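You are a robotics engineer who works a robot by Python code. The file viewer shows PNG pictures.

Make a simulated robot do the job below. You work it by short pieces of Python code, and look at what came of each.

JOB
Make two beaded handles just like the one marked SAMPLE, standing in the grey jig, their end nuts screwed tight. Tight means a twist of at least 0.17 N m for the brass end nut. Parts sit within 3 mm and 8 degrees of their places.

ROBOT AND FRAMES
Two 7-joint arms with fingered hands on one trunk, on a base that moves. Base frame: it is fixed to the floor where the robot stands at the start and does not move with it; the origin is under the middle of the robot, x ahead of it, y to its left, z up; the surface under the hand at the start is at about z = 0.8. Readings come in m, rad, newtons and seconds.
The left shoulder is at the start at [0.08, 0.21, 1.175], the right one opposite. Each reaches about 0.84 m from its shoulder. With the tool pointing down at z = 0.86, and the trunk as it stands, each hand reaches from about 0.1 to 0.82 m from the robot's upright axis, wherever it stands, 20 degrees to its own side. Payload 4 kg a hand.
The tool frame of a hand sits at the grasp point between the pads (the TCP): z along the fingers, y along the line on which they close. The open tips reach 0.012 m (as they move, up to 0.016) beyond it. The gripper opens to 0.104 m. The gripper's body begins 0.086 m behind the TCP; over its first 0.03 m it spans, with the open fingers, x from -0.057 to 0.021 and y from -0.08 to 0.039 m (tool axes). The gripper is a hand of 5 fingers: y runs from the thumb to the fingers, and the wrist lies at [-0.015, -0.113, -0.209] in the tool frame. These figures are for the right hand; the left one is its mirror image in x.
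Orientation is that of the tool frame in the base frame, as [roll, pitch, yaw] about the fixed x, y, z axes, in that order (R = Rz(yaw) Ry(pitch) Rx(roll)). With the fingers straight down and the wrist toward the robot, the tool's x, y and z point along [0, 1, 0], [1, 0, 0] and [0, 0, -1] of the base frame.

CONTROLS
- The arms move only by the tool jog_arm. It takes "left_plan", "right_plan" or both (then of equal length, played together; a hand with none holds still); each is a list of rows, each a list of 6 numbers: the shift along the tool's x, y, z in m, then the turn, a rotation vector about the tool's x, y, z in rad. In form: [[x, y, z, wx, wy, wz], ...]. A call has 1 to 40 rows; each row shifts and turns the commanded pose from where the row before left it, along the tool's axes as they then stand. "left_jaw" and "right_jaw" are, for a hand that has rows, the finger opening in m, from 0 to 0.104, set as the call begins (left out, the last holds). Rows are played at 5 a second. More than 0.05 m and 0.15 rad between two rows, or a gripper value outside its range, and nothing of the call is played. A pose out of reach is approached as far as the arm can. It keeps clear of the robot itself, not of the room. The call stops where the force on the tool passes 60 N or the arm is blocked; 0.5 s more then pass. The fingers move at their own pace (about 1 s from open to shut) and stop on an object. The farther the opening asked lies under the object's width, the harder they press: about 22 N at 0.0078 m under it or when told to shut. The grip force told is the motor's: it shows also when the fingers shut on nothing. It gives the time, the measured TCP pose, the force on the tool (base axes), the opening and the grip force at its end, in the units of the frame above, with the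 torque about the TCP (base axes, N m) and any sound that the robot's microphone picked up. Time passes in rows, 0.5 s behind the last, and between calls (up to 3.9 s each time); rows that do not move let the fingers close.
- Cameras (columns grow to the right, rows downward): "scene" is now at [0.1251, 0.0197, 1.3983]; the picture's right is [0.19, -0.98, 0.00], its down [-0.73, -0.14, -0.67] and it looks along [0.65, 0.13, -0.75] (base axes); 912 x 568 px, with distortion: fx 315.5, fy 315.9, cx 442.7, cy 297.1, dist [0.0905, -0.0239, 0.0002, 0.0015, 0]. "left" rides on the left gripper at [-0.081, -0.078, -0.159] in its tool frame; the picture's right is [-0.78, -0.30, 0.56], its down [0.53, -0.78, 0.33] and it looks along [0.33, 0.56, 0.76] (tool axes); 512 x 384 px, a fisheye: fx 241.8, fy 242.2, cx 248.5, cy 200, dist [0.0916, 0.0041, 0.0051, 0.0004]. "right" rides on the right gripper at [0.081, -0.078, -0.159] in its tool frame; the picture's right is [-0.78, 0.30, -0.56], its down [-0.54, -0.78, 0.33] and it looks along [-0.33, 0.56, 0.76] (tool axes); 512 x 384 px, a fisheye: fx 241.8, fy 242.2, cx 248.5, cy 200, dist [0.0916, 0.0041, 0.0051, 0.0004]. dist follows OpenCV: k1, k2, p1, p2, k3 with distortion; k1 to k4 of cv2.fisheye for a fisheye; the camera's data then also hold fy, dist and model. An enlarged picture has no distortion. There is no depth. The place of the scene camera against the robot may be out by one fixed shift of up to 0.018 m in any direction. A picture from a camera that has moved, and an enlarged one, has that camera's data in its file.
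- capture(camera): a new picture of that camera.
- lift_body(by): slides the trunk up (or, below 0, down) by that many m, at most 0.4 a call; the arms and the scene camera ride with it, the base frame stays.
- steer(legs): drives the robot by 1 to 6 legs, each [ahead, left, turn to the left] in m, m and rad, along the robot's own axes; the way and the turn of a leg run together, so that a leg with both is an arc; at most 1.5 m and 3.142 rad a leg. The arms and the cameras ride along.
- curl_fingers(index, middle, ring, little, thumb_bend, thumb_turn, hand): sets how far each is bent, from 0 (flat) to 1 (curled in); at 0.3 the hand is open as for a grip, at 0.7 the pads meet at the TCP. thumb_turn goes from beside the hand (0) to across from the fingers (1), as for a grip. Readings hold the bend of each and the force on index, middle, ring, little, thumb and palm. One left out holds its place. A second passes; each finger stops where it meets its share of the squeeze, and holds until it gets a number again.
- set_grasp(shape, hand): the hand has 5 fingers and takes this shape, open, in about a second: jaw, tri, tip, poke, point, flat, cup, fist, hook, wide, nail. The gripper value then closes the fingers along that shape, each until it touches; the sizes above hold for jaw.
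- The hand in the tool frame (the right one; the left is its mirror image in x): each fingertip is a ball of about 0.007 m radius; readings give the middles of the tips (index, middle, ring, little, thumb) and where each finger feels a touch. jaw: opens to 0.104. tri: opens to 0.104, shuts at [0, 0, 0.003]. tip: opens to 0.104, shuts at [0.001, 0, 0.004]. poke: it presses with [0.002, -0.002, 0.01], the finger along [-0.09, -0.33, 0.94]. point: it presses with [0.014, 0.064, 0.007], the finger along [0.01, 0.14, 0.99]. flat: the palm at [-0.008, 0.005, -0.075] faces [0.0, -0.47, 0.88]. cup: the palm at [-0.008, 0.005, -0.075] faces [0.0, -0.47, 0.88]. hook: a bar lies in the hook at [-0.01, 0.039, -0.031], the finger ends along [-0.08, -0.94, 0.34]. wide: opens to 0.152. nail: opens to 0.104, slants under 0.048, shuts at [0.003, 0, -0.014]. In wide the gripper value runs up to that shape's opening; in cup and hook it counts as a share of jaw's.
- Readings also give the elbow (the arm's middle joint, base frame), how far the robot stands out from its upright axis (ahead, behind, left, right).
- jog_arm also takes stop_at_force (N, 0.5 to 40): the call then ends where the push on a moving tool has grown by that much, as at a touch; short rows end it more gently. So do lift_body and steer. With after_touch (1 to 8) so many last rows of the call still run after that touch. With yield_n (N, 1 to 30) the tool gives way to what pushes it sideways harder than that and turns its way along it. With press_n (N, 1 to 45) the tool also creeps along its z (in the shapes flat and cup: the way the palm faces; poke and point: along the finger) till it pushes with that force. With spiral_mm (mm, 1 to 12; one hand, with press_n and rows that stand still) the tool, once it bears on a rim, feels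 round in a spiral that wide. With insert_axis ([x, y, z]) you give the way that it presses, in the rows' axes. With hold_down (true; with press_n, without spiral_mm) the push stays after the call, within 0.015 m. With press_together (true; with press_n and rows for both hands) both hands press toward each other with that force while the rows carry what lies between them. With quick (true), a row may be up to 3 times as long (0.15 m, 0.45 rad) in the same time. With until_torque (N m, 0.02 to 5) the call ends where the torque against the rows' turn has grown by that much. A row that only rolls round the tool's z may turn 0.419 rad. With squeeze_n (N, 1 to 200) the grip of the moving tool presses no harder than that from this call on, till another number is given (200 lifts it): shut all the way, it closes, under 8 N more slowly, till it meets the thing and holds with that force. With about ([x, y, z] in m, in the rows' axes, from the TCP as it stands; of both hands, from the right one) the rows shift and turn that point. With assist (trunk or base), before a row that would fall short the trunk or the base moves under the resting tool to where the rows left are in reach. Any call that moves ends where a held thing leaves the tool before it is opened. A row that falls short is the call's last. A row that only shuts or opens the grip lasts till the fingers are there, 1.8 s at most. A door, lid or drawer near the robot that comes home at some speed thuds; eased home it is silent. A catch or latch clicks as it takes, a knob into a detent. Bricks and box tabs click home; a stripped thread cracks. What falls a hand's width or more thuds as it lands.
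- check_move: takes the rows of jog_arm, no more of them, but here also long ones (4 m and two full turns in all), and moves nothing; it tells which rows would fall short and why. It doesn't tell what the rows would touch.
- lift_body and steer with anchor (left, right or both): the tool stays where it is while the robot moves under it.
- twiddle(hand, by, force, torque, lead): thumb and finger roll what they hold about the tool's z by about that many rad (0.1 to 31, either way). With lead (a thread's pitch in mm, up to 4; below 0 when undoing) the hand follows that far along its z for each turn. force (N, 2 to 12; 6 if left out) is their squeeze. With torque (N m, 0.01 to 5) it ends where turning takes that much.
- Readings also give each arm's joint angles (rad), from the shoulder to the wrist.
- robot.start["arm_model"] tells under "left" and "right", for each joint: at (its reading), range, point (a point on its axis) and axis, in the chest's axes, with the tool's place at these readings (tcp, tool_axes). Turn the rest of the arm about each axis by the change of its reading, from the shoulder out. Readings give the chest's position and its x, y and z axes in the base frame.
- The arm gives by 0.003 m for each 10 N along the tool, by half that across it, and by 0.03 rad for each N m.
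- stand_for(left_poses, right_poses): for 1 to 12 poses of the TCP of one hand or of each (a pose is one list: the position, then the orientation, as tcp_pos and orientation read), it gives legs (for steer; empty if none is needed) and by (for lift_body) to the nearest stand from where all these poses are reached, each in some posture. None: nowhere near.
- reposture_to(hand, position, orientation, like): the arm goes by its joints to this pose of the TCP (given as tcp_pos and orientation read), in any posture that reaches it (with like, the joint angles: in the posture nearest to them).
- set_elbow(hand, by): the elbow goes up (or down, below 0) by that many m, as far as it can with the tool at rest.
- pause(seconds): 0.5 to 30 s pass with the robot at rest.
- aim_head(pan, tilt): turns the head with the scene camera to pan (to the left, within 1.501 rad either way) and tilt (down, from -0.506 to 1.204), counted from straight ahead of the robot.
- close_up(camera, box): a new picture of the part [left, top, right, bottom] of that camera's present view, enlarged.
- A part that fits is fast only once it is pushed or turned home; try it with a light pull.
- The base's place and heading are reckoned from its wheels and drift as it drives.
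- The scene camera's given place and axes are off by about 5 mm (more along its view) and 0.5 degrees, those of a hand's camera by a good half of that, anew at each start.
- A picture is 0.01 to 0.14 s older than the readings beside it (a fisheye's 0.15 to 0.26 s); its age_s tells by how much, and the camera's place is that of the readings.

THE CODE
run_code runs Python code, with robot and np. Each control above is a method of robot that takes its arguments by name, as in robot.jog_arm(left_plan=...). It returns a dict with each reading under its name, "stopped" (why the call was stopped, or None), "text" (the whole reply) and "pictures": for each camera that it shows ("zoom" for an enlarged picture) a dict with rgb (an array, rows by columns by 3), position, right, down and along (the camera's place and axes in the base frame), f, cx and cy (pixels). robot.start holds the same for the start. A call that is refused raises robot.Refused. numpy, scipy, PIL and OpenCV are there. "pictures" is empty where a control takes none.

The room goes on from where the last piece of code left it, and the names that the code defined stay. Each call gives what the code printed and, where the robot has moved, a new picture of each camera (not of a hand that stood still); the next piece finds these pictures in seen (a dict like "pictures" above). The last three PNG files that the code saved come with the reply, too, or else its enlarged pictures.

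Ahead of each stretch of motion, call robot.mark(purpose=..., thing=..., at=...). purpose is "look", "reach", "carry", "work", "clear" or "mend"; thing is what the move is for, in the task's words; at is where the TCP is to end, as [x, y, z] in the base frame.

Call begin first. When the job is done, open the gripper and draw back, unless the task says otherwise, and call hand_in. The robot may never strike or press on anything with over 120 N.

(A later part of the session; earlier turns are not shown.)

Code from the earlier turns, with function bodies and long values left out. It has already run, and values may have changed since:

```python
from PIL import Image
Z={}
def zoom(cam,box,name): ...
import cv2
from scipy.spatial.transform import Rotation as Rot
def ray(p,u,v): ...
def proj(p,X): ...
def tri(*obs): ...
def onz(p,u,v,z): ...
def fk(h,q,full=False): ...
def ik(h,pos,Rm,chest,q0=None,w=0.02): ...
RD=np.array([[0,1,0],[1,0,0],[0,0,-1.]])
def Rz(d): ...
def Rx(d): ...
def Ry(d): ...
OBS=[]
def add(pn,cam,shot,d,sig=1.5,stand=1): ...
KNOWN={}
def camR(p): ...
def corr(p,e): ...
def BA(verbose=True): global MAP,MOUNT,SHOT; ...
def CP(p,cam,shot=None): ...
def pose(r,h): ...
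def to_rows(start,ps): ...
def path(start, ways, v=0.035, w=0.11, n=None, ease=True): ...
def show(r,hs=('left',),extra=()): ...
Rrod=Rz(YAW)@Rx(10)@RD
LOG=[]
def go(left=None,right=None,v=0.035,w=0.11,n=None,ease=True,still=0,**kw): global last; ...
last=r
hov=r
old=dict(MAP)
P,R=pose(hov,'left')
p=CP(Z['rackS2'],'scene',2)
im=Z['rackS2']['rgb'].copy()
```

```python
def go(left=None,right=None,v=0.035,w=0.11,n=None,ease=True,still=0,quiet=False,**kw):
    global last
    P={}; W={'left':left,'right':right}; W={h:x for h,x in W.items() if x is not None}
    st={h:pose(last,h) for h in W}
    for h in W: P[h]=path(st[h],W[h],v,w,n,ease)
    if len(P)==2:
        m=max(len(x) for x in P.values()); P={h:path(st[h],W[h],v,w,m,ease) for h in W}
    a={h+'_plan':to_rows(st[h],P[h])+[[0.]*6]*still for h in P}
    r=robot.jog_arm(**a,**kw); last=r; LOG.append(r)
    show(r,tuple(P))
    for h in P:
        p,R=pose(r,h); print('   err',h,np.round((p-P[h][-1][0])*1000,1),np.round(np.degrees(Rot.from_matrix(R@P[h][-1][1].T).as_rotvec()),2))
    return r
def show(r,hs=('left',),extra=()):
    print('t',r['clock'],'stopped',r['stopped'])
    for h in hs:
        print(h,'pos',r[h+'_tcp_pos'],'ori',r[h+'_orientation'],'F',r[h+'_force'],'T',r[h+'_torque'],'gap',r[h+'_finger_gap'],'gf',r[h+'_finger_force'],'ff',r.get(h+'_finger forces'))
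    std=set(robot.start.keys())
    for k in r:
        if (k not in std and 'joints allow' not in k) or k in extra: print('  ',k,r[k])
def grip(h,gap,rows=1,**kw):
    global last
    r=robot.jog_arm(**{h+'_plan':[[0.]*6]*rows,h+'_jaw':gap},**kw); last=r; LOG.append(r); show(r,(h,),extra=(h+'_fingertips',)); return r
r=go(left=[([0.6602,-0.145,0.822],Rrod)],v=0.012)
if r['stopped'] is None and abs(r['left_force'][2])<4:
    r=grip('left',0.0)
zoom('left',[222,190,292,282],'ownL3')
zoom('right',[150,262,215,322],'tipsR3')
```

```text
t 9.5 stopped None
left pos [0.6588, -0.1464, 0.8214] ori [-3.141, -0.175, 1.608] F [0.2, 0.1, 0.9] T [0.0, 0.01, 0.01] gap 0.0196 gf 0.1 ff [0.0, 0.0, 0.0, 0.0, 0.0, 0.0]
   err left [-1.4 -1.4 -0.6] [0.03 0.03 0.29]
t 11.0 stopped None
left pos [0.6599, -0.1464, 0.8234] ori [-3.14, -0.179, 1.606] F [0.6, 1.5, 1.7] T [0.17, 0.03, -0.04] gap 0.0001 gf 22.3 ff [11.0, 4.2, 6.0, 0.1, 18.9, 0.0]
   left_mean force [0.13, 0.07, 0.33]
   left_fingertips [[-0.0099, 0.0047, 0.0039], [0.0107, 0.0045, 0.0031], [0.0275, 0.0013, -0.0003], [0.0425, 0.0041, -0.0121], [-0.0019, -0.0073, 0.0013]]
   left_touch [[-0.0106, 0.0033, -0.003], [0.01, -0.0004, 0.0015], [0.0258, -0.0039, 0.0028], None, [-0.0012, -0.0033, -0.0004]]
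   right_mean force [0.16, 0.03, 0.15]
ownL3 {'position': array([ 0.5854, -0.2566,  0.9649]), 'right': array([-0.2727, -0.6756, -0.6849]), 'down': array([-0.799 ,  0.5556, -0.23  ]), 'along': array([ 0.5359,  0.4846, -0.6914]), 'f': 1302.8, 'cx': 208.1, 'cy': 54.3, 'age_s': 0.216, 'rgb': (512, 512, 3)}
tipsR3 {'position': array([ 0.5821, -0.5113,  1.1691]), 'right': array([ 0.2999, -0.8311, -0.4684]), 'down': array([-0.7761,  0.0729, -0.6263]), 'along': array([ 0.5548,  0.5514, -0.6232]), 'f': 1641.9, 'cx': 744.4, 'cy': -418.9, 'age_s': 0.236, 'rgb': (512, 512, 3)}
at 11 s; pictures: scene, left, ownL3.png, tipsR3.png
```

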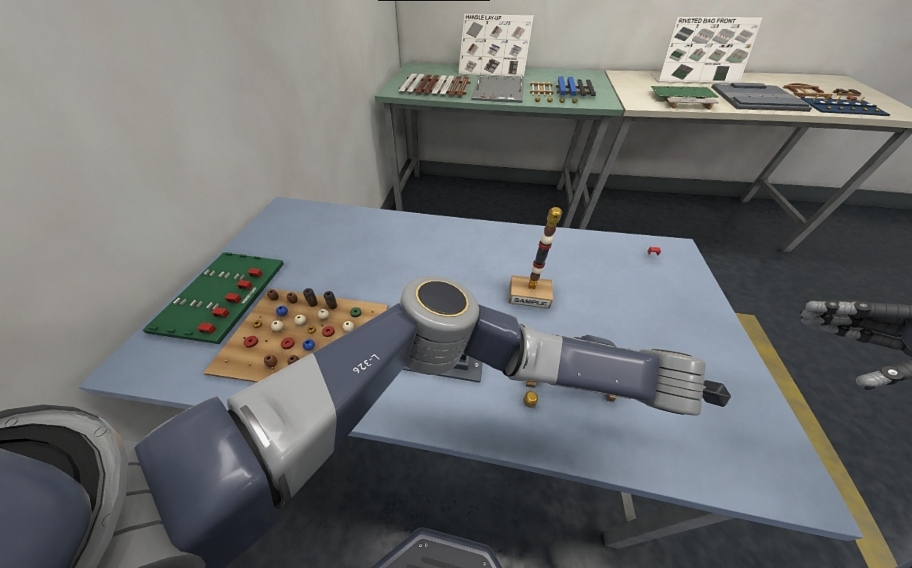

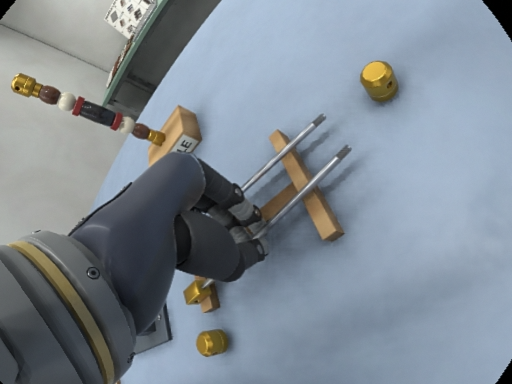

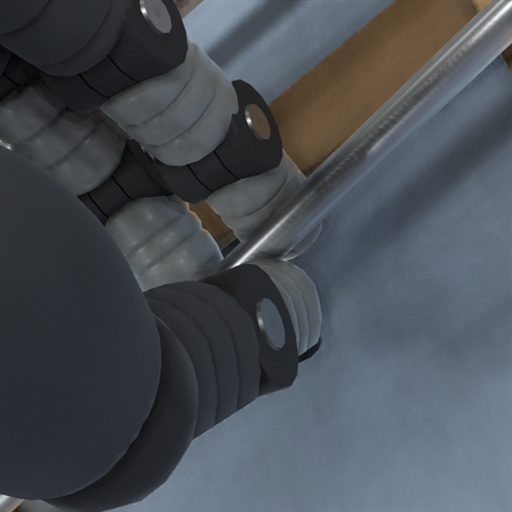

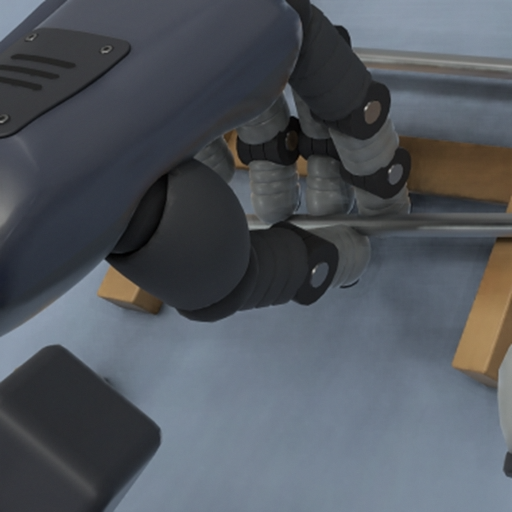

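```python
zoom('left',[245,95,375,250],'rodL3')
zoom('right',[140,240,260,330],'rodR3')
zoom('left',[165,255,245,335],'headL3')
```

```text
rodL3 {'position': array([ 0.5854, -0.2566,  0.9649]), 'right': array([-0.2727, -0.6756, -0.6849]), 'down': array([-0.799 ,  0.5556, -0.23  ]), 'along': array([ 0.5359,  0.4846, -0.6914]), 'f': 718.9, 'cx': 49.5, 'cy': 350.9, 'age_s': 0.216, 'rgb': (512, 512, 3)}
rodR3 {'position': array([ 0.5821, -0.5113,  1.1691]), 'right': array([ 0.2999, -0.8311, -0.4684]), 'down': array([-0.7761,  0.0729, -0.6263]), 'along': array([ 0.5548,  0.5514, -0.6232]), 'f': 913.9, 'cx': 465.1, 'cy': -98.4, 'age_s': 0.236, 'rgb': (512, 512, 3)}
headL3 {'position': array([ 0.5854, -0.2566,  0.9649]), 'right': array([-0.2727, -0.6756, -0.6849]), 'down': array([-0.799 ,  0.5556, -0.23  ]), 'along': array([ 0.5359,  0.4846, -0.6914]), 'f': 1306.1, 'cx': 517.3, 'cy': -300.8, 'age_s': 0.216, 'rgb': (512, 512, 3)}
at 11 s; pictures: rodL3.png, rodR3.png, headL3.png
```

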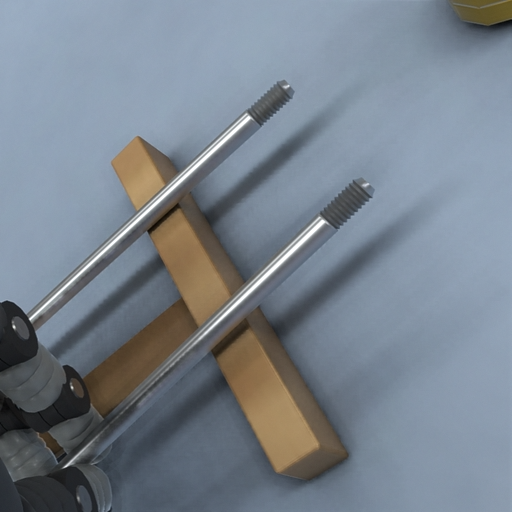

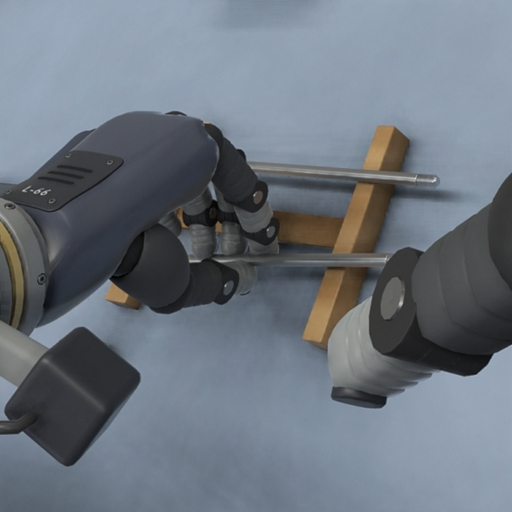

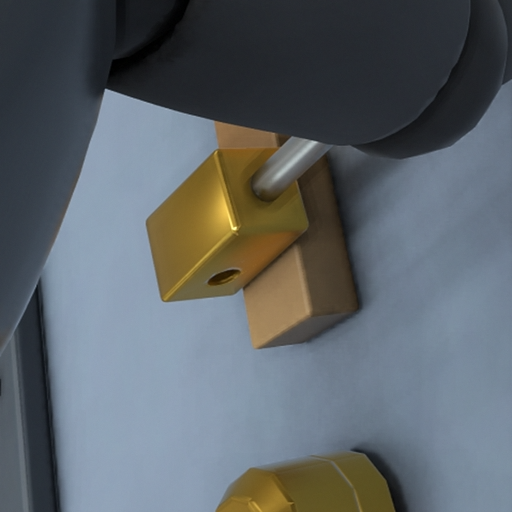

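```python
def plane(p,a,b):
    o,d1=ray(p,*a); _,d2=ray(p,*b); n=np.cross(d1,d2); return o,n/np.linalg.norm(n)
def hit(p,uv,pl):
    o,d=ray(p,*uv); return o+d*((pl[0]-o)@pl[1])/(d@pl[1])
pr=CP(Z['rodR3'],'right',2); pl_=plane(pr,(385,259),(260,259.3))
tip=hit(CP(Z['rodL3'],'left'),(371,187),pl_); root=hit(CP(Z['headL3'],'left'),(265,187),pl_)
print(tip,root,np.linalg.norm(tip-root))
P,R=pose(last,'left'); print('tool',R.T@(tip-P),R.T@(root-P))
d=(tip-root)/np.linalg.norm(tip-root); print(d,R.T@d)
print('far tip',proj(CP(Z['rodL3'],'left'),MAP['tipfar']),proj(pr,MAP['tipfar']))
```

```text
[ 0.6764 -0.2486  0.8188] [ 0.6507 -0.0623  0.8155] 0.18799949022803256
tool [-0.1018  0.0128 -0.0138] [ 0.0816 -0.0062  0.0228]
[ 0.1363 -0.9905  0.0174] [-0.9757  0.1011 -0.1944]
far tip [288.4521  83.767 ] [439.1494 181.1595]
at 11 s; pictures: none, as the robot has not moved
```

```python
robot.mark(purpose='carry',thing='near rod to the left socket of the jig',at=[0.644,0.2,0.912])
P,R=pose(last,'left')
r=go(left=[(P+[0,0,0.05],R)],v=0.012)
print(r['left_fingertips'])
zoom('left',[245,95,375,250],'rodL4')
zoom('left',[165,255,245,335],'headL4')
zoom('scene',[515,328,670,415],'rackS4')
```

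```text
t 12.9 stopped None
left pos [0.6596, -0.1456, 0.8723] ori [-3.138, -0.173, 1.61] F [0.9, -0.4, -0.9] T [-0.01, 0.02, -0.01] gap 0.0001 gf 9.5 ff [0.4, 0.0, 0.0, 0.0, 0.5, 0.1]
   left_touch [None, None, None, None, [0.0073, -0.0017, -0.022]]
   err left [-0.3  0.8 -1.1] [-0.35  0.1   0.25]
[[-0.0069, 0.0007, 0.0034], [0.0105, 0.0043, 0.0034], [0.0278, 0.0003, -0.0001], [0.0428, 0.0011, -0.0122], [0.0002, 0.0056, -0.0013]]
rodL4 {'position': array([ 0.5862, -0.2574,  1.0165]), 'right': array([-0.2713, -0.6794, -0.6817]), 'down': array([-0.8003,  0.5528, -0.2325]), 'along': array([ 0.5348,  0.4824, -0.6937]), 'f': 718.9, 'cx': 49.5, 'cy': 350.9, 'age_s': 0.219, 'rgb': (512, 512, 3)}
headL4 {'position': array([ 0.5862, -0.2574,  1.0165]), 'right': array([-0.2713, -0.6794, -0.6817]), 'down': array([-0.8003,  0.5528, -0.2325]), 'along': array([ 0.5348,  0.4824, -0.6937]), 'f': 1306.1, 'cx': 517.3, 'cy': -300.8, 'age_s': 0.219, 'rgb': (512, 512, 3)}
rackS4 {'position': array([0.3072, 0.0643, 1.3982]), 'right': array([ 0.195 , -0.9808, -0.0027]), 'down': array([-0.7313, -0.1435, -0.6668]), 'along': array([ 0.6536,  0.132 , -0.7452]), 'f': 1954.1, 'cx': -440.0, 'cy': -164.7, 'age_s': 0.047, 'rgb': (572, 912, 3)}
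at 13 s; pictures: scene, left, rodL4.png, headL4.png, rackS4.png
```

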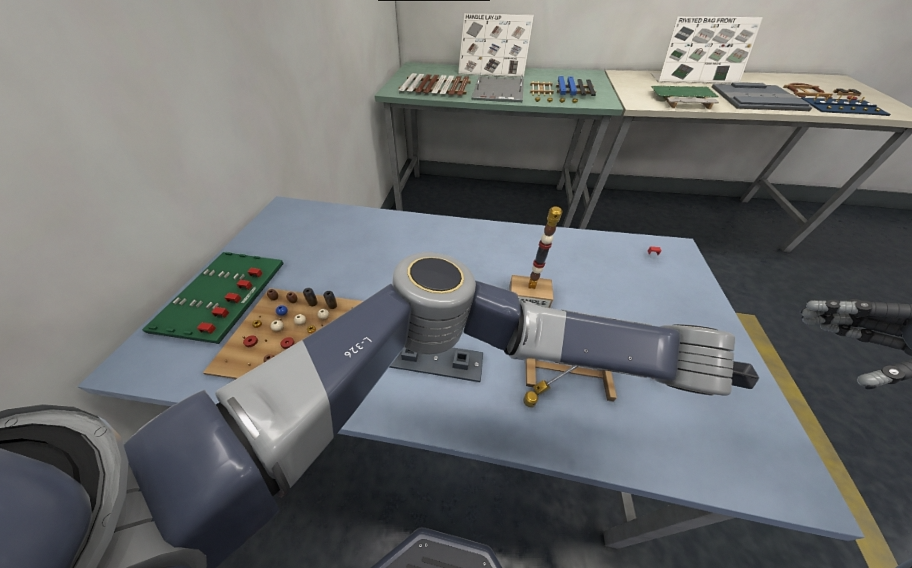

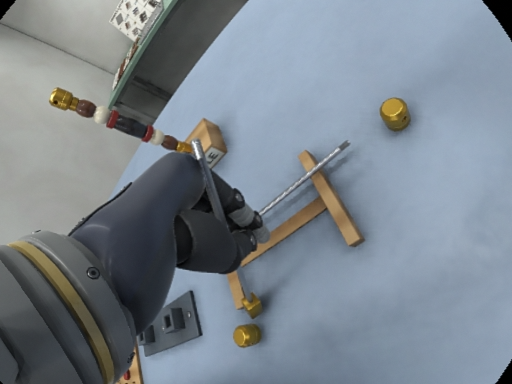

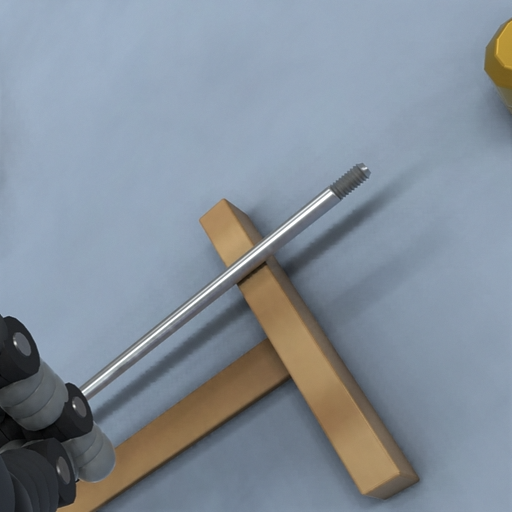

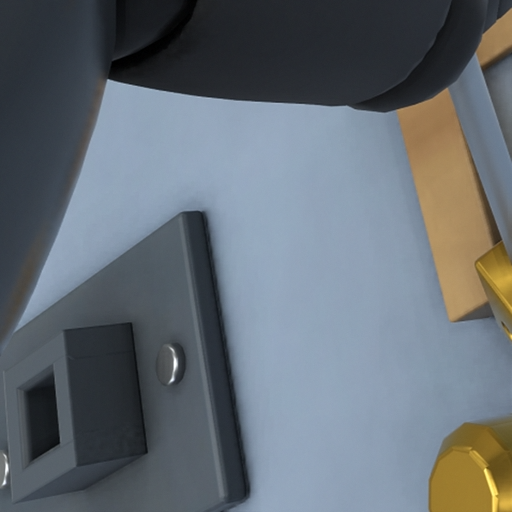

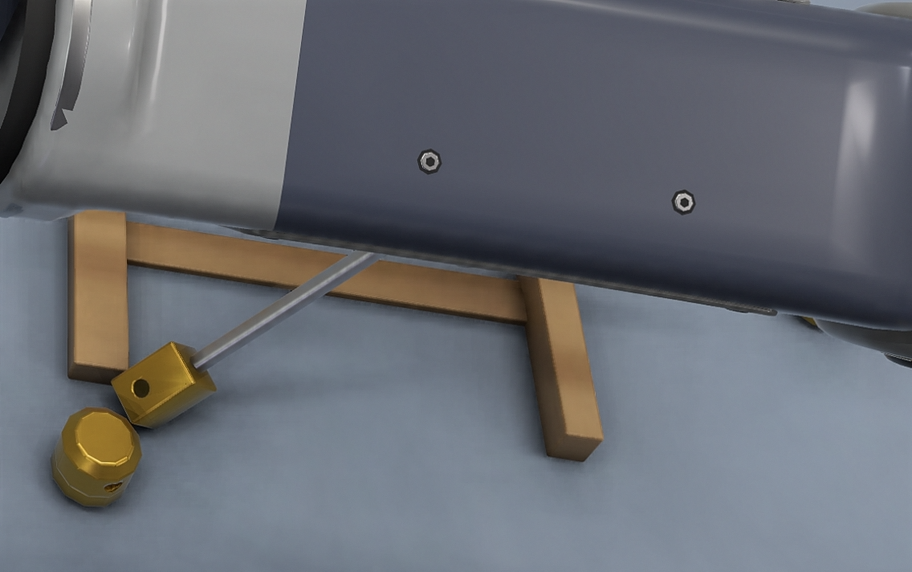

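```python
zoom('left',[160,125,290,255],'rodL5')
zoom('left',[215,270,285,350],'headL5')
zoom('right',[135,220,255,330],'rodR5')
```

```text
rodL5 {'position': array([ 0.5862, -0.2574,  1.0165]), 'right': array([-0.2713, -0.6794, -0.6817]), 'down': array([-0.8003,  0.5528, -0.2325]), 'along': array([ 0.5348,  0.4824, -0.6937]), 'f': 905.2, 'cx': 351.1, 'cy': 296.8, 'age_s': 0.219, 'rgb': (512, 512, 3)}
headL5 {'position': array([ 0.5862, -0.2574,  1.0165]), 'right': array([-0.2713, -0.6794, -0.6817]), 'down': array([-0.8003,  0.5528, -0.2325]), 'along': array([ 0.5348,  0.4824, -0.6937]), 'f': 1306.1, 'cx': 246.8, 'cy': -385.7, 'age_s': 0.219, 'rgb': (512, 512, 3)}
rodR5 {'position': array([ 0.5822, -0.5114,  1.1691]), 'right': array([ 0.2999, -0.8311, -0.4683]), 'down': array([-0.776 ,  0.0729, -0.6264]), 'along': array([ 0.5548,  0.5514, -0.6232]), 'f': 906.7, 'cx': 485.5, 'cy': -59.3, 'age_s': 0.239, 'rgb': (512, 512, 3)}
at 13 s; pictures: rodL5.png, headL5.png, rodR5.png
```

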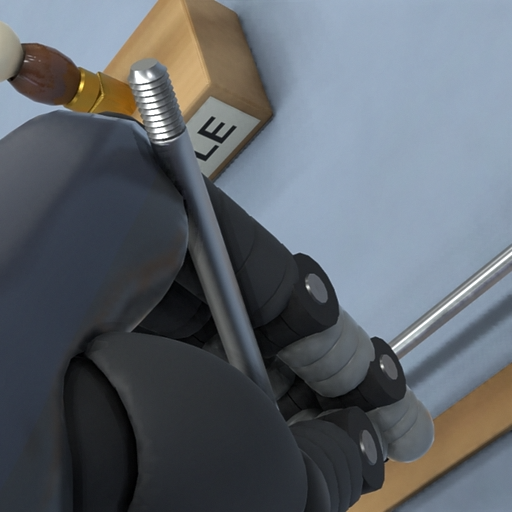

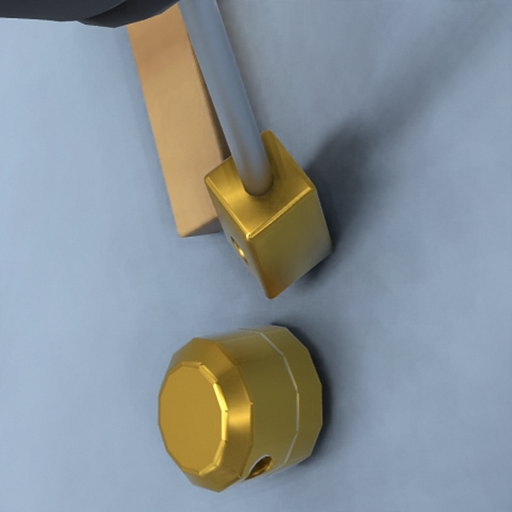

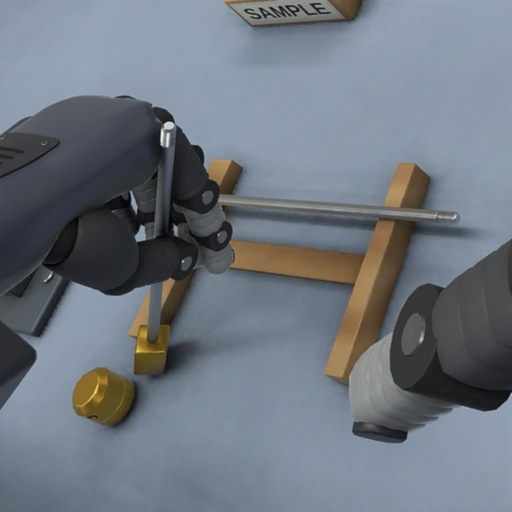

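```python
cl=lambda n: CP(Z[n],'left'); cr=lambda n: CP(Z[n],'right',2); cs=lambda n: CP(Z[n],'scene')
tip=tri((cl('rodL5'),148,66),(cr('rodR5'),168,125)); root=tri((cl('headL5'),258,184),(cr('rodR5'),152,339),(cs('rackS4'),196,364))
print(tip,root,np.linalg.norm(tip[0]-root[0]))
d=(tip[0]-root[0]); d/=np.linalg.norm(d); print(d,'end',root[0]-0.026*d)
print('nut1',proj(cl('headL5'),MAP['nut1']))
p=cs('rackS1')
print('tall bar',[onz(p,*uv,0.8184) for uv in [(523,151),(556,155),(611,443),(577,437)]])
print('low bar',[onz(p,*uv,0.8129) for uv in [(82,95),(130,99),(137,374),(82,367)]])
```

```text
(array([ 0.6855, -0.1949,  0.9581]), [0.0002, 0.0002]) (array([ 0.6277, -0.0818,  0.8243]), [0.0007, 0.0007, 0.0006]) 0.18455676728720177
[ 0.3135 -0.6131  0.7251] end [ 0.6195 -0.0658  0.8054]
nut1 [187.5425 419.1908]
tall bar [array([ 0.7402, -0.1947,  0.8184]), array([ 0.7409, -0.206 ,  0.8184]), array([ 0.632 , -0.209 ,  0.8184]), array([ 0.6319, -0.1987,  0.8184])]
low bar [array([ 0.7354, -0.0419,  0.8129]), array([ 0.7373, -0.0591,  0.8129]), array([ 0.6276, -0.0626,  0.8129]), array([ 0.6263, -0.0449,  0.8129])]
at 13 s; pictures: none, as the robot has not moved
```

```python
robot.mark(purpose='mend',thing='slipped rod, lay it down on the rack bar',at=[0.645,-0.175,0.817])
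r=go(left=[([0.652,-0.164,0.845],Rz(8)@Rx(5)@RD),([0.645,-0.175,0.818],Rz(13)@RD)],v=0.007,w=0.03,stop_at_force=5)
print(r['left_fingertips'])
zoom('right',[135,235,265,345],'rodR6')
zoom('left',[165,110,375,350],'rodL6')
```

```text
t 16.2 stopped None
left pos [0.6457, -0.1741, 0.8178] ori [3.139, -0.007, 1.794] F [0.4, -1.1, -0.3] T [-0.02, -0.02, -0.01] gap 0.0001 gf 15.1 ff [3.1, 0.0, 0.0, 0.3, 2.4, 0.0]
   left_touch [[-0.0058, 0.0044, -0.0223], None, None, [0.0415, -0.0019, -0.0133], [0.004, -0.0026, -0.0261]]
   err left [ 0.7  0.9 -0.2] [ 0.42 -0.06 -0.21]
[[-0.0037, 0.0016, 0.0045], [0.012, 0.0033, 0.0036], [0.027, 0.0009, -0.001], [0.0426, 0.0032, -0.0119], [0.0029, 0.0042, -0.0012]]
rodR6 {'position': array([ 0.5821, -0.5114,  1.169 ]), 'right': array([ 0.2999, -0.8311, -0.4684]), 'down': array([-0.7761,  0.073 , -0.6263]), 'along': array([ 0.5548,  0.5514, -0.6231]), 'f': 824.8, 'cx': 450.1, 'cy': -91.5, 'age_s': 0.244, 'rgb': (512, 512, 3)}
rodL6 {'position': array([ 0.586 , -0.2714,  0.9755]), 'right': array([-0.1161, -0.819 , -0.5619]), 'down': array([-0.8744,  0.3526, -0.3333]), 'along': array([ 0.4711,  0.4527, -0.757 ]), 'f': 445.4, 'cx': 204.8, 'cy': 183.6, 'age_s': 0.224, 'rgb': (512, 512, 3)}
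at 16 s; pictures: scene, left, rodR6.png, rodL6.png
```

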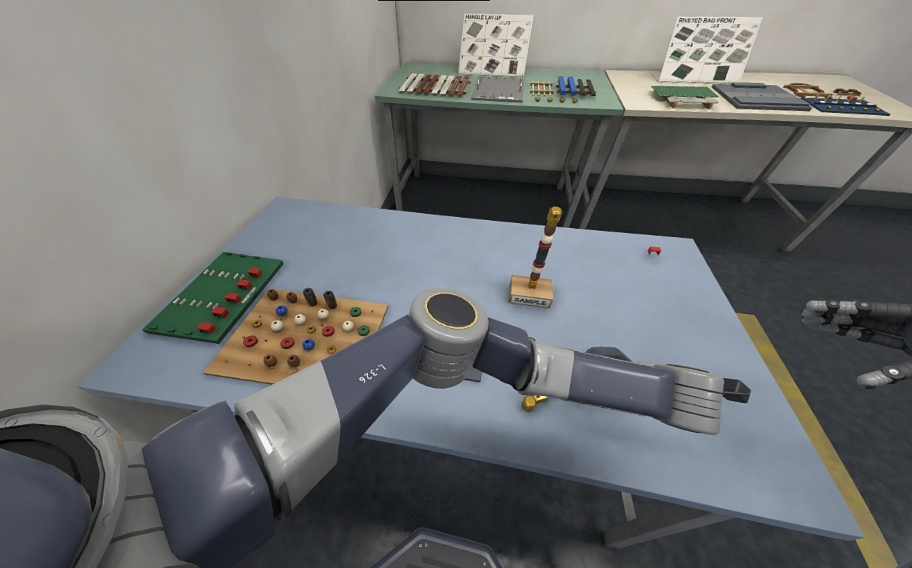

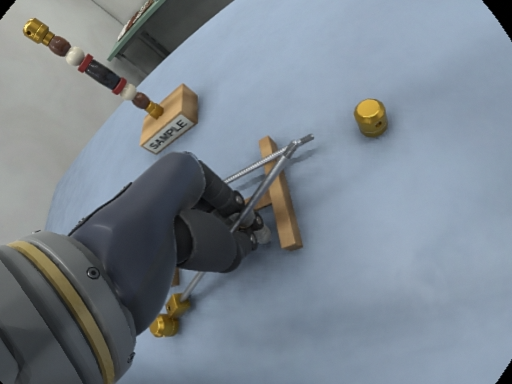

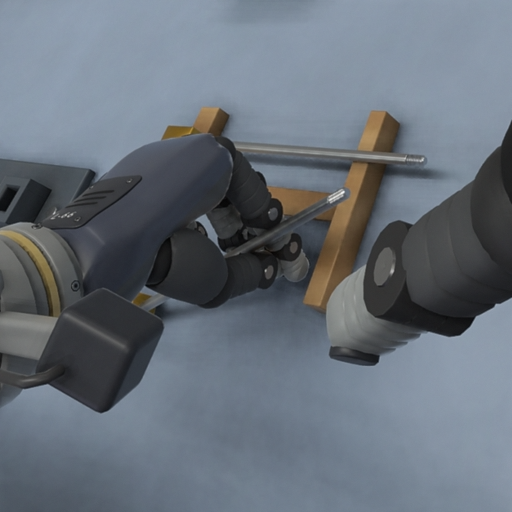

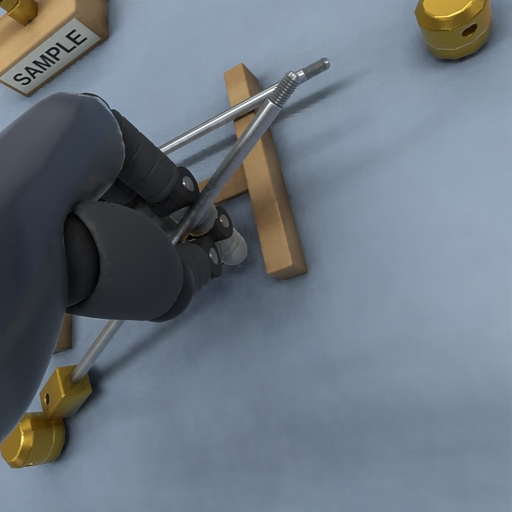

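```python
for g in (0.004,0.008,0.016):
    r=grip('left',g)
zoom('right',[135,235,265,345],'rodR7')
zoom('left',[150,110,375,350],'rodL7')
zoom('scene',[510,380,570,420],'headS7')
```

```text
t 17.5 stopped None
left pos [0.6459, -0.1741, 0.818] ori [3.139, -0.007, 1.794] F [-0.3, -0.3, -1.0] T [0.0, 0.0, 0.0] gap 0.001 gf 0.0 ff [0.3, 0.0, 0.0, 0.0, 0.2, 0.1]
   left_mean force [0.11, -0.06, -0.52]
   left_fingertips [[-0.0053, 0.0028, 0.0037], [0.0126, 0.0072, 0.0026], [0.0264, 0.0045, -0.0014], [0.0423, 0.0075, -0.0122], [0.004, 0.0045, -0.0021]]
   right_mean force [-0.22, 0.27, 0.0]
t 18.4 stopped None
left pos [0.6459, -0.174, 0.8181] ori [3.139, -0.007, 1.794] F [0.1, 0.2, -0.2] T [0.03, 0.05, 0.01] gap 0.0058 gf 0.0 ff [0.1, 0.1, 0.1, 0.1, 0.0, 0.0]
   left_mean force [0.43, -0.16, -0.11]
   left_fingertips [[-0.0054, 0.0113, 0.0041], [0.0112, 0.0108, 0.0042], [0.0277, 0.011, 0.0002], [0.0438, 0.0142, -0.012], [-0.0003, -0.0125, 0.0029]]
   right_mean force [0.07, 0.01, -0.17]
t 19.0 stopped None
left pos [0.6459, -0.174, 0.8182] ori [3.139, -0.007, 1.794] F [-0.4, -0.9, -0.3] T [0.0, 0.03, 0.01] gap 0.0141 gf 0.0 ff [0.0, 0.0, 0.0, 0.0, 0.1, 0.1]
   left_mean force [-0.27, 0.04, 0.03]
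   left_fingertips [[-0.0061, 0.0145, 0.0038], [0.0104, 0.0154, 0.0042], [0.0281, 0.0151, 0.0003], [0.0429, 0.0168, -0.0129], [-0.0002, -0.0156, 0.0024]]
   right_mean force [-0.03, 0.18, 0.41]
rodR7 {'position': array([ 0.5822, -0.5114,  1.169 ]), 'right': array([ 0.2999, -0.8311, -0.4684]), 'down': array([-0.7761,  0.0729, -0.6263]), 'along': array([ 0.5548,  0.5513, -0.6232]), 'f': 824.8, 'cx': 450.1, 'cy': -91.5, 'age_s': 0.215, 'rgb': (512, 512, 3)}
rodL7 {'position': array([ 0.5862, -0.2713,  0.9758]), 'right': array([-0.116 , -0.819 , -0.5619]), 'down': array([-0.8744,  0.3526, -0.3333]), 'along': array([ 0.4711,  0.4527, -0.757 ]), 'f': 445.4, 'cx': 222.0, 'cy': 183.6, 'age_s': 0.228, 'rgb': (512, 512, 3)}
headS7 {'position': array([0.3071, 0.0643, 1.3982]), 'right': array([ 0.195 , -0.9808, -0.0028]), 'down': array([-0.7312, -0.1435, -0.6669]), 'along': array([ 0.6537,  0.132 , -0.7451]), 'f': 4557.6, 'cx': -921.9, 'cy': -1171.8, 'age_s': 0.023, 'rgb': (572, 912, 3)}
at 19 s; pictures: scene, left, rodR7.png, rodL7.png, headS7.png
```

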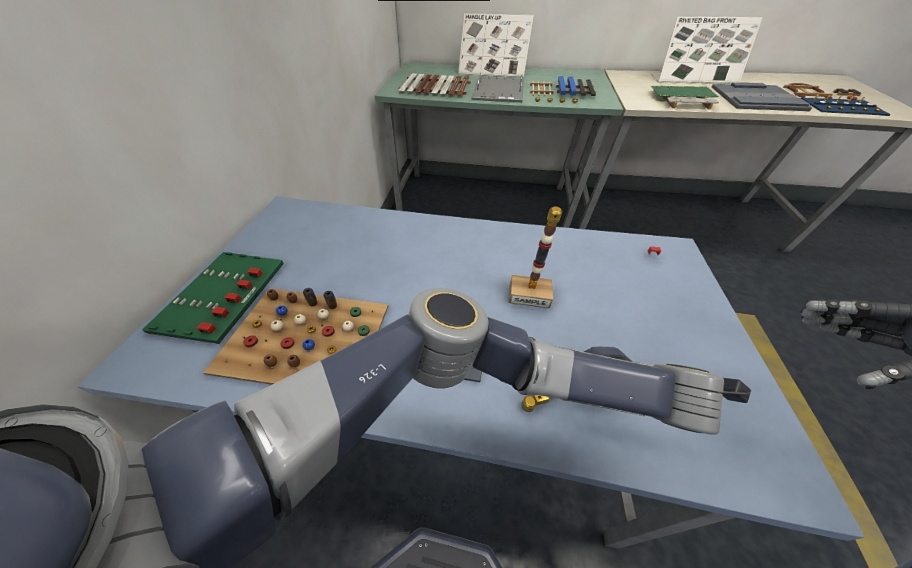

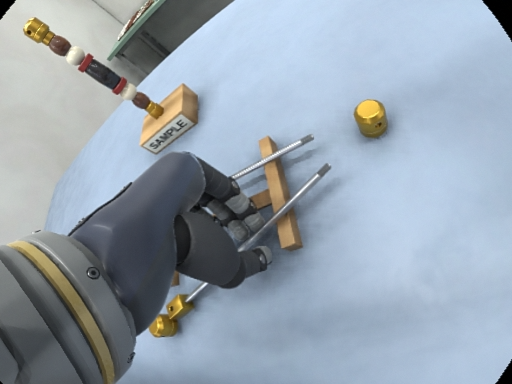

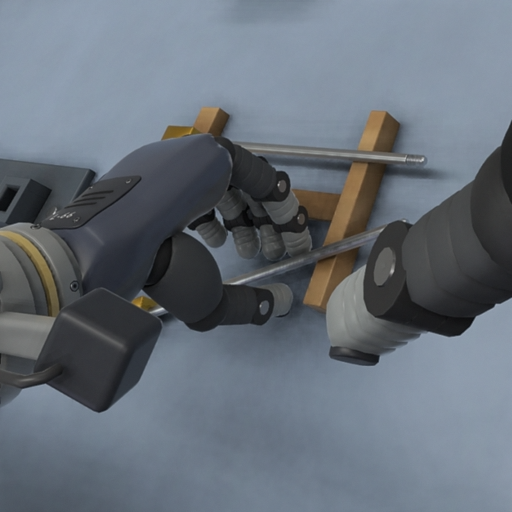

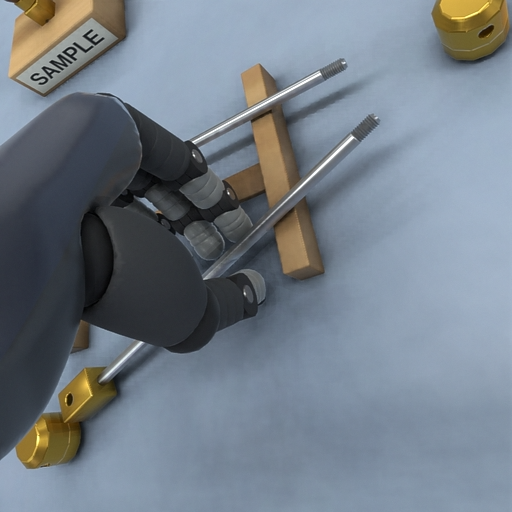

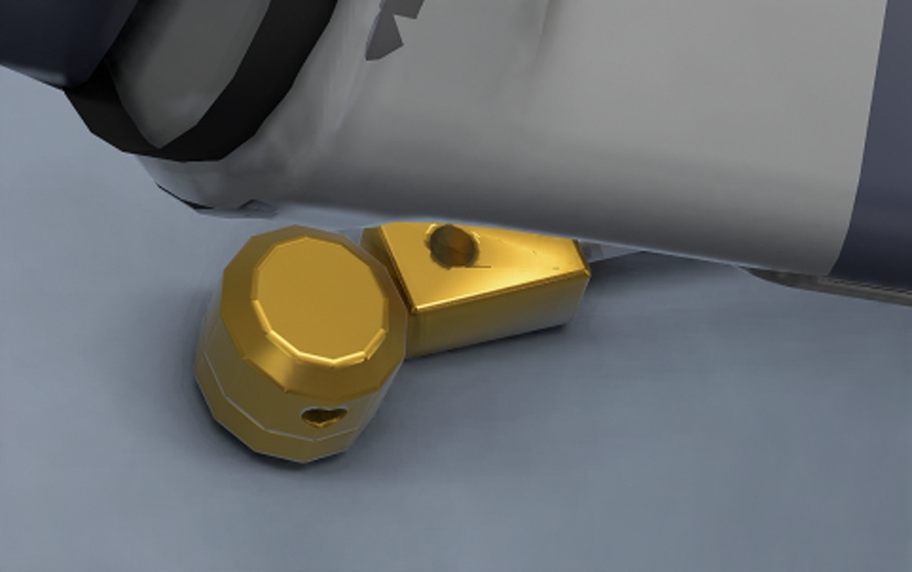

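```python
p=cl('rodL7'); tip=onz(p,378,118,0.8255); root=onz(p,104,378,0.8118)
print(tip,root,np.linalg.norm(tip-root),tri((p,378,118),(cr('rodR7'),405,222)))
d=(tip-root)/np.linalg.norm(tip-root); az=np.degrees(np.arctan2(d[0],-d[1])); print(az)
g=tip-0.02*d
robot.mark(purpose='mend',thing='near rod, new pinch near its threaded end',at=list(map(float,g)))
P,R=pose(last,'left')
r=go(left=[(P+[0,0,0.025],R),([g[0],g[1],0.868],Rz(az)@RD)],v=0.02)
r=robot.set_grasp(shape='tip',hand='left'); last=r; show(r,extra=('left_fingertips','left_bend'))
```

```text
[ 0.678  -0.2528  0.8255] [ 0.6095 -0.089   0.8118] 0.1780106652324549 (array([ 0.6775, -0.2527,  0.8274]), [0.0007, 0.0007])
22.70295600657166
t 21.1 stopped None
left pos [0.6678, -0.2302, 0.8673] ori [-3.139, 0.006, 1.948] F [-0.3, -0.5, 0.2] T [0.01, 0.01, -0.02] gap 0.014 gf 0.1 ff [0.0, 0.0, 0.0, 0.0, 0.0, 0.0]
   left hand out of reach, approached as far as the arm can row 7 (row 7: joint 4 at its end (1 is at the shoulder); short by 0.007 m and 0.017 rad)
   err left [-2.5  4.2 -0.7] [-0.37  0.01 -1.09]
t 21.9 stopped None
left pos [0.6678, -0.23, 0.8673] ori [-3.141, 0.006, 1.95] F [0.7, 0.0, -0.2] T [0.03, 0.02, 0.02] gap 0.0909 gf 0.0 ff [0.0, 0.1, 0.0, 0.0, 0.0, 0.0]
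   left_bend [0.31, 0.92, 0.94, 0.94, 0.35, 0.98]
   left_fingertips [[-0.0002, 0.0583, 0.0017], [0.0085, -0.0044, -0.0451], [0.0253, -0.0073, -0.0529], [0.0354, -0.0094, -0.0581], [-0.0002, -0.0579, 0.0024]]
at 22 s; pictures: scene, left
```

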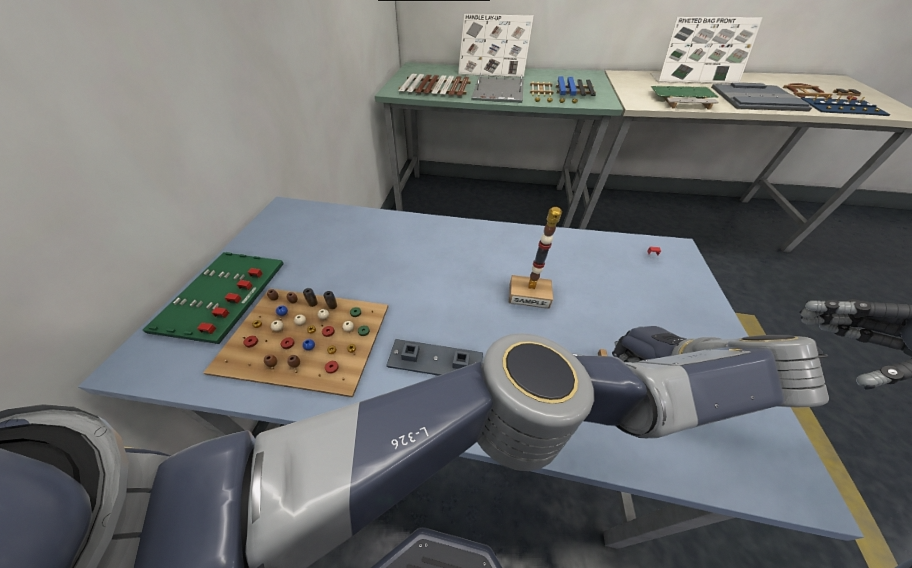

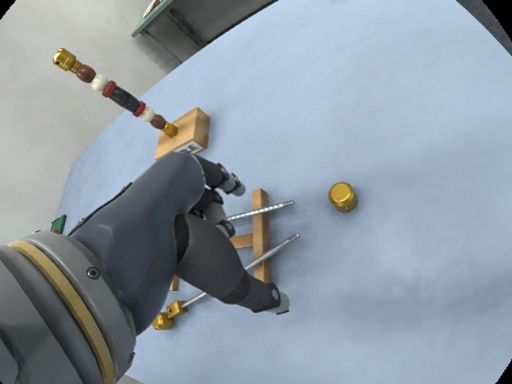

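```python
zoom('left',[235,170,365,290],'rodL8')
zoom('right',[205,262,255,312],'rodR8')
zoom('left',[145,280,215,350],'headL8')
print({n:np.round(proj(cl('rodL8'),MAP[n])) for n in ('tipfar','nut2')},proj(cl('rodL7'),MAP['tipfar']),proj(cr('rodR8'),MAP['tipfar']),proj(cl('headL8'),MAP['nut1']))
```

```text
rodL8 {'position': array([ 0.6244, -0.3337,  1.0282]), 'right': array([ 0.0125, -0.8332, -0.5528]), 'down': array([-0.919 ,  0.2081, -0.3346]), 'along': array([ 0.3939,  0.5124, -0.7631]), 'f': 871.8, 'cx': 50.4, 'cy': 135.3, 'age_s': 0.212, 'rgb': (512, 512, 3)}
rodR8 {'position': array([ 0.5822, -0.5114,  1.169 ]), 'right': array([ 0.2999, -0.8311, -0.4684]), 'down': array([-0.7761,  0.073 , -0.6263]), 'along': array([ 0.5548,  0.5514, -0.6232]), 'f': 1910.0, 'cx': 411.3, 'cy': -462.4, 'age_s': 0.243, 'rgb': (512, 512, 3)}
headL8 {'position': array([ 0.6244, -0.3338,  1.0282]), 'right': array([ 0.0125, -0.8332, -0.5528]), 'down': array([-0.919 ,  0.2082, -0.3346]), 'along': array([ 0.3939,  0.5123, -0.7631]), 'f': 1357.2, 'cx': 689.7, 'cy': -462.8, 'age_s': 0.22, 'rgb': (512, 512, 3)}
{'tipfar': array([214., 150.]), 'nut2': array([391., 113.])} [347.2316  61.486 ] [356.3901 122.1049] [124.8662 237.754 ]
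at 25 s; pictures: rodL8.png, rodR8.png, headL8.png
```

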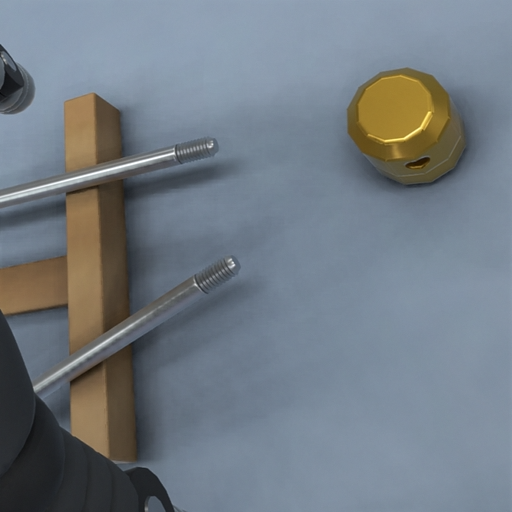

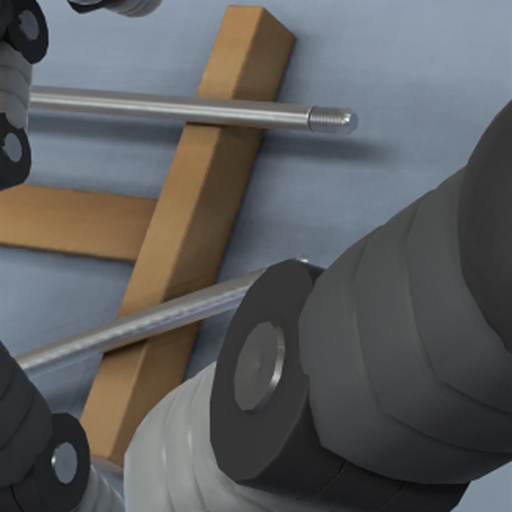

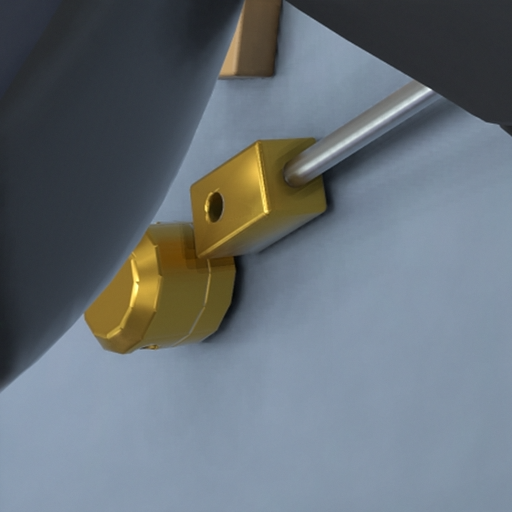

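```python
add('rodL7','left',7,dict(tipfar=(345,63),tip7=(377,119),root7=(104,378)))
add('rodL8','left',8,dict(tipfar=(215,146),nut2=(394,106),tip7=(236,263)))
add('headL8','left',8,dict(root7=(295,175)),sig=2)
add('rodR8','right',2,dict(tipfar=(353,121)),sig=2)
BA()
tip,root=MAP['tip7'],MAP['root7']; print(tip,root,np.linalg.norm(tip-root),MAP['tipfar'],MAP['rootfar'],SHOT[('left',7)],SHOT[('left',8)])
d=(tip-root)/np.linalg.norm(tip-root); az=np.degrees(np.arctan2(d[0],-d[1])); print(az,np.degrees(np.arcsin(d[2])))
g=tip-0.018*d
Rg=Rz(az)@Rx(-18)@RD
st=pose(last,'left')
ps=path(st,[(g+[0,0,0.02],Rg),(g-0.004*Rg[:,2],Rg)],v=0.012,w=0.06)
print(robot.check_move(left_plan=to_rows(st,ps))['text'])
```

```text
rms 0.5230246503100755 od [ 0.0006 -0.0007 -0.0002]
{'scene': array([-0.0009,  0.0054, -0.0109,  0.006 ,  0.0017, -0.0142]), 'left': array([-0.0002,  0.0015, -0.0047, -0.0011, -0.0045, -0.001 ]), 'right': array([-0.0021, -0.0005, -0.0074, -0.0016, -0.0011,  0.0034])}
[ 0.6792 -0.2522  0.8232] [ 0.6083 -0.0966  0.8198] 0.17101706464698158 [ 0.7134 -0.2475  0.821 ] [ 0.7074 -0.0663  0.821 ] [ 0.0002 -0.0003 -0.0004  0.0004  0.0002  0.0003] [-0.0002  0.0006  0.0003 -0.0007 -0.0002 -0.0001]
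24.491879506713637 1.1207866412756884
every row is in reach
left fingertips at the last pose, as now bent (base frame): [[0.723, -0.209, 0.825], [0.657, -0.213, 0.869], [0.646, -0.199, 0.872], [0.64, -0.188, 0.874], [0.617, -0.257, 0.826]]
at 27 s; pictures: scene, left
```

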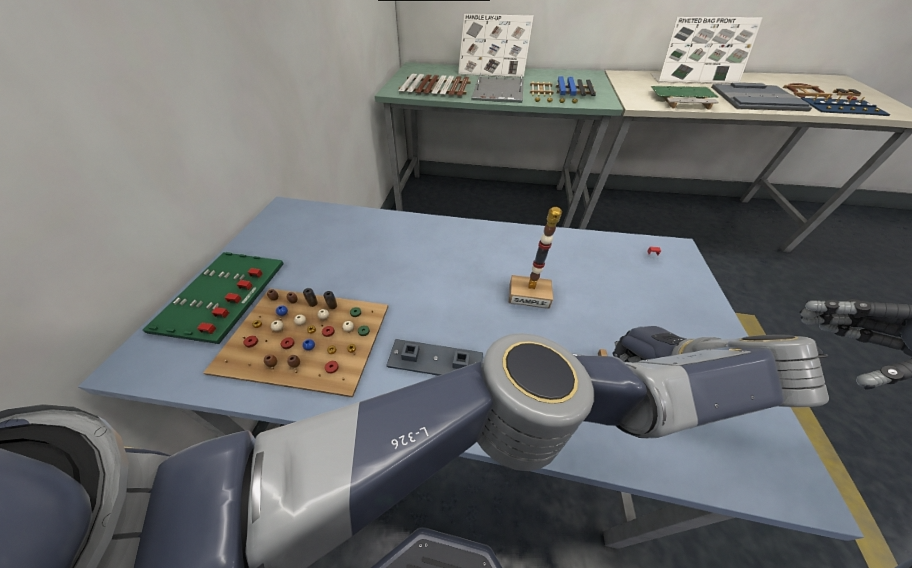

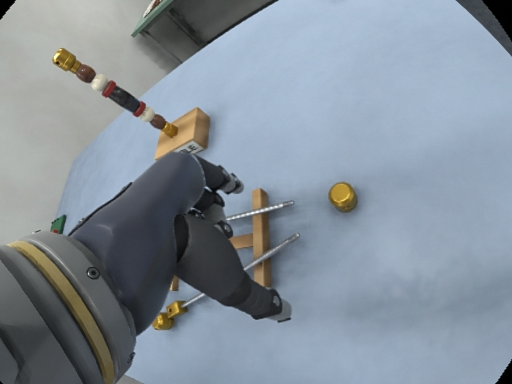

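```python
OBS[:]=[o for o in OBS if o[4]!='root7']
tip=np.array([0.6785,-0.2524,0.8243]); root=np.array([0.6085,-0.0862,0.8118])
d=(tip-root)/np.linalg.norm(tip-root); az=np.degrees(np.arctan2(d[0],-d[1]))
g=tip-0.018*d
Rg=Rz(az)@Rx(-18)@RD
r=go(left=[(g+[0,0,0.025],Rg),(g-0.004*Rg[:,2],Rg)],v=0.010,w=0.05,left_jaw=0.016)
print(r['left_fingertips'])
def draw(name,cam,pts=(),balls=(),lines=(),shot=None):
    p=CP(Z[name],cam,shot); im=np.ascontiguousarray(Z[name]['rgb'].copy())
    for X in pts:
        uv=proj(p,X); cv2.drawMarker(im,(int(round(uv[0])),int(round(uv[1]))),(255,0,255),cv2.MARKER_CROSS,12,1)
    for X,rad in balls:
        uv=proj(p,X); rr=rad*p['f']/((X-p['position'])@p['along']); cv2.circle(im,(int(round(uv[0])),int(round(uv[1]))),int(rr),(255,0,0),1)
    for A,B_ in lines:
        a,b=proj(p,A),proj(p,B_); cv2.line(im,tuple(int(round(x)) for x in a),tuple(int(round(x)) for x in b),(0,255,0),1)
    Image.fromarray(im).save(name+'.png')
def tipsW(r,h):
    P,R=pose(r,h); return [P+R@np.array(t) for t in r[h+'_fingertips']]
def zoom(cam,box,name):
    r=robot.close_up(camera=cam,box=[int(round(x)) for x in box])
    p=r['pictures']['zoom']; Z[name]=p
    Image.fromarray(p['rgb']).save(name+'.png'); return p
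T=tipsW(r,'left')
zoom('left',[225,195,305,275],'pinL9'); draw('pinL9','left',pts=[(T[0]+T[4])/2,tip],balls=[(T[0],.007),(T[4],.007)],lines=[(tip,root)])
zoom('right',[190,262,240,312],'pinR9'); draw('pinR9','right',pts=[(T[0]+T[4])/2,tip],balls=[(T[0],.007),(T[4],.007)],lines=[(tip,root)],shot=2)
print((T[0]+T[4])/2-g)
```

```text
t 31.2 stopped None
left pos [0.6704, -0.2328, 0.8259] ori [-3.141, 0.307, 1.967] F [0.2, -0.6, -0.4] T [0.01, 0.02, -0.01] gap 0.0161 gf 0.2 ff [0.0, 0.1, 0.0, 0.0, 0.0, 0.1]
   err left [-0.7  1.9 -1. ] [ 0.37  0.19 -0.15]
[[0.0001, 0.0151, 0.0039], [0.0087, -0.004, -0.0471], [0.0251, -0.007, -0.056], [0.0368, -0.0077, -0.0623], [0.0001, -0.0162, 0.0027]]
[-0.0013  0.002  -0.0003]
at 31 s; pictures: scene, left, pinL9.png, pinR9.png
```

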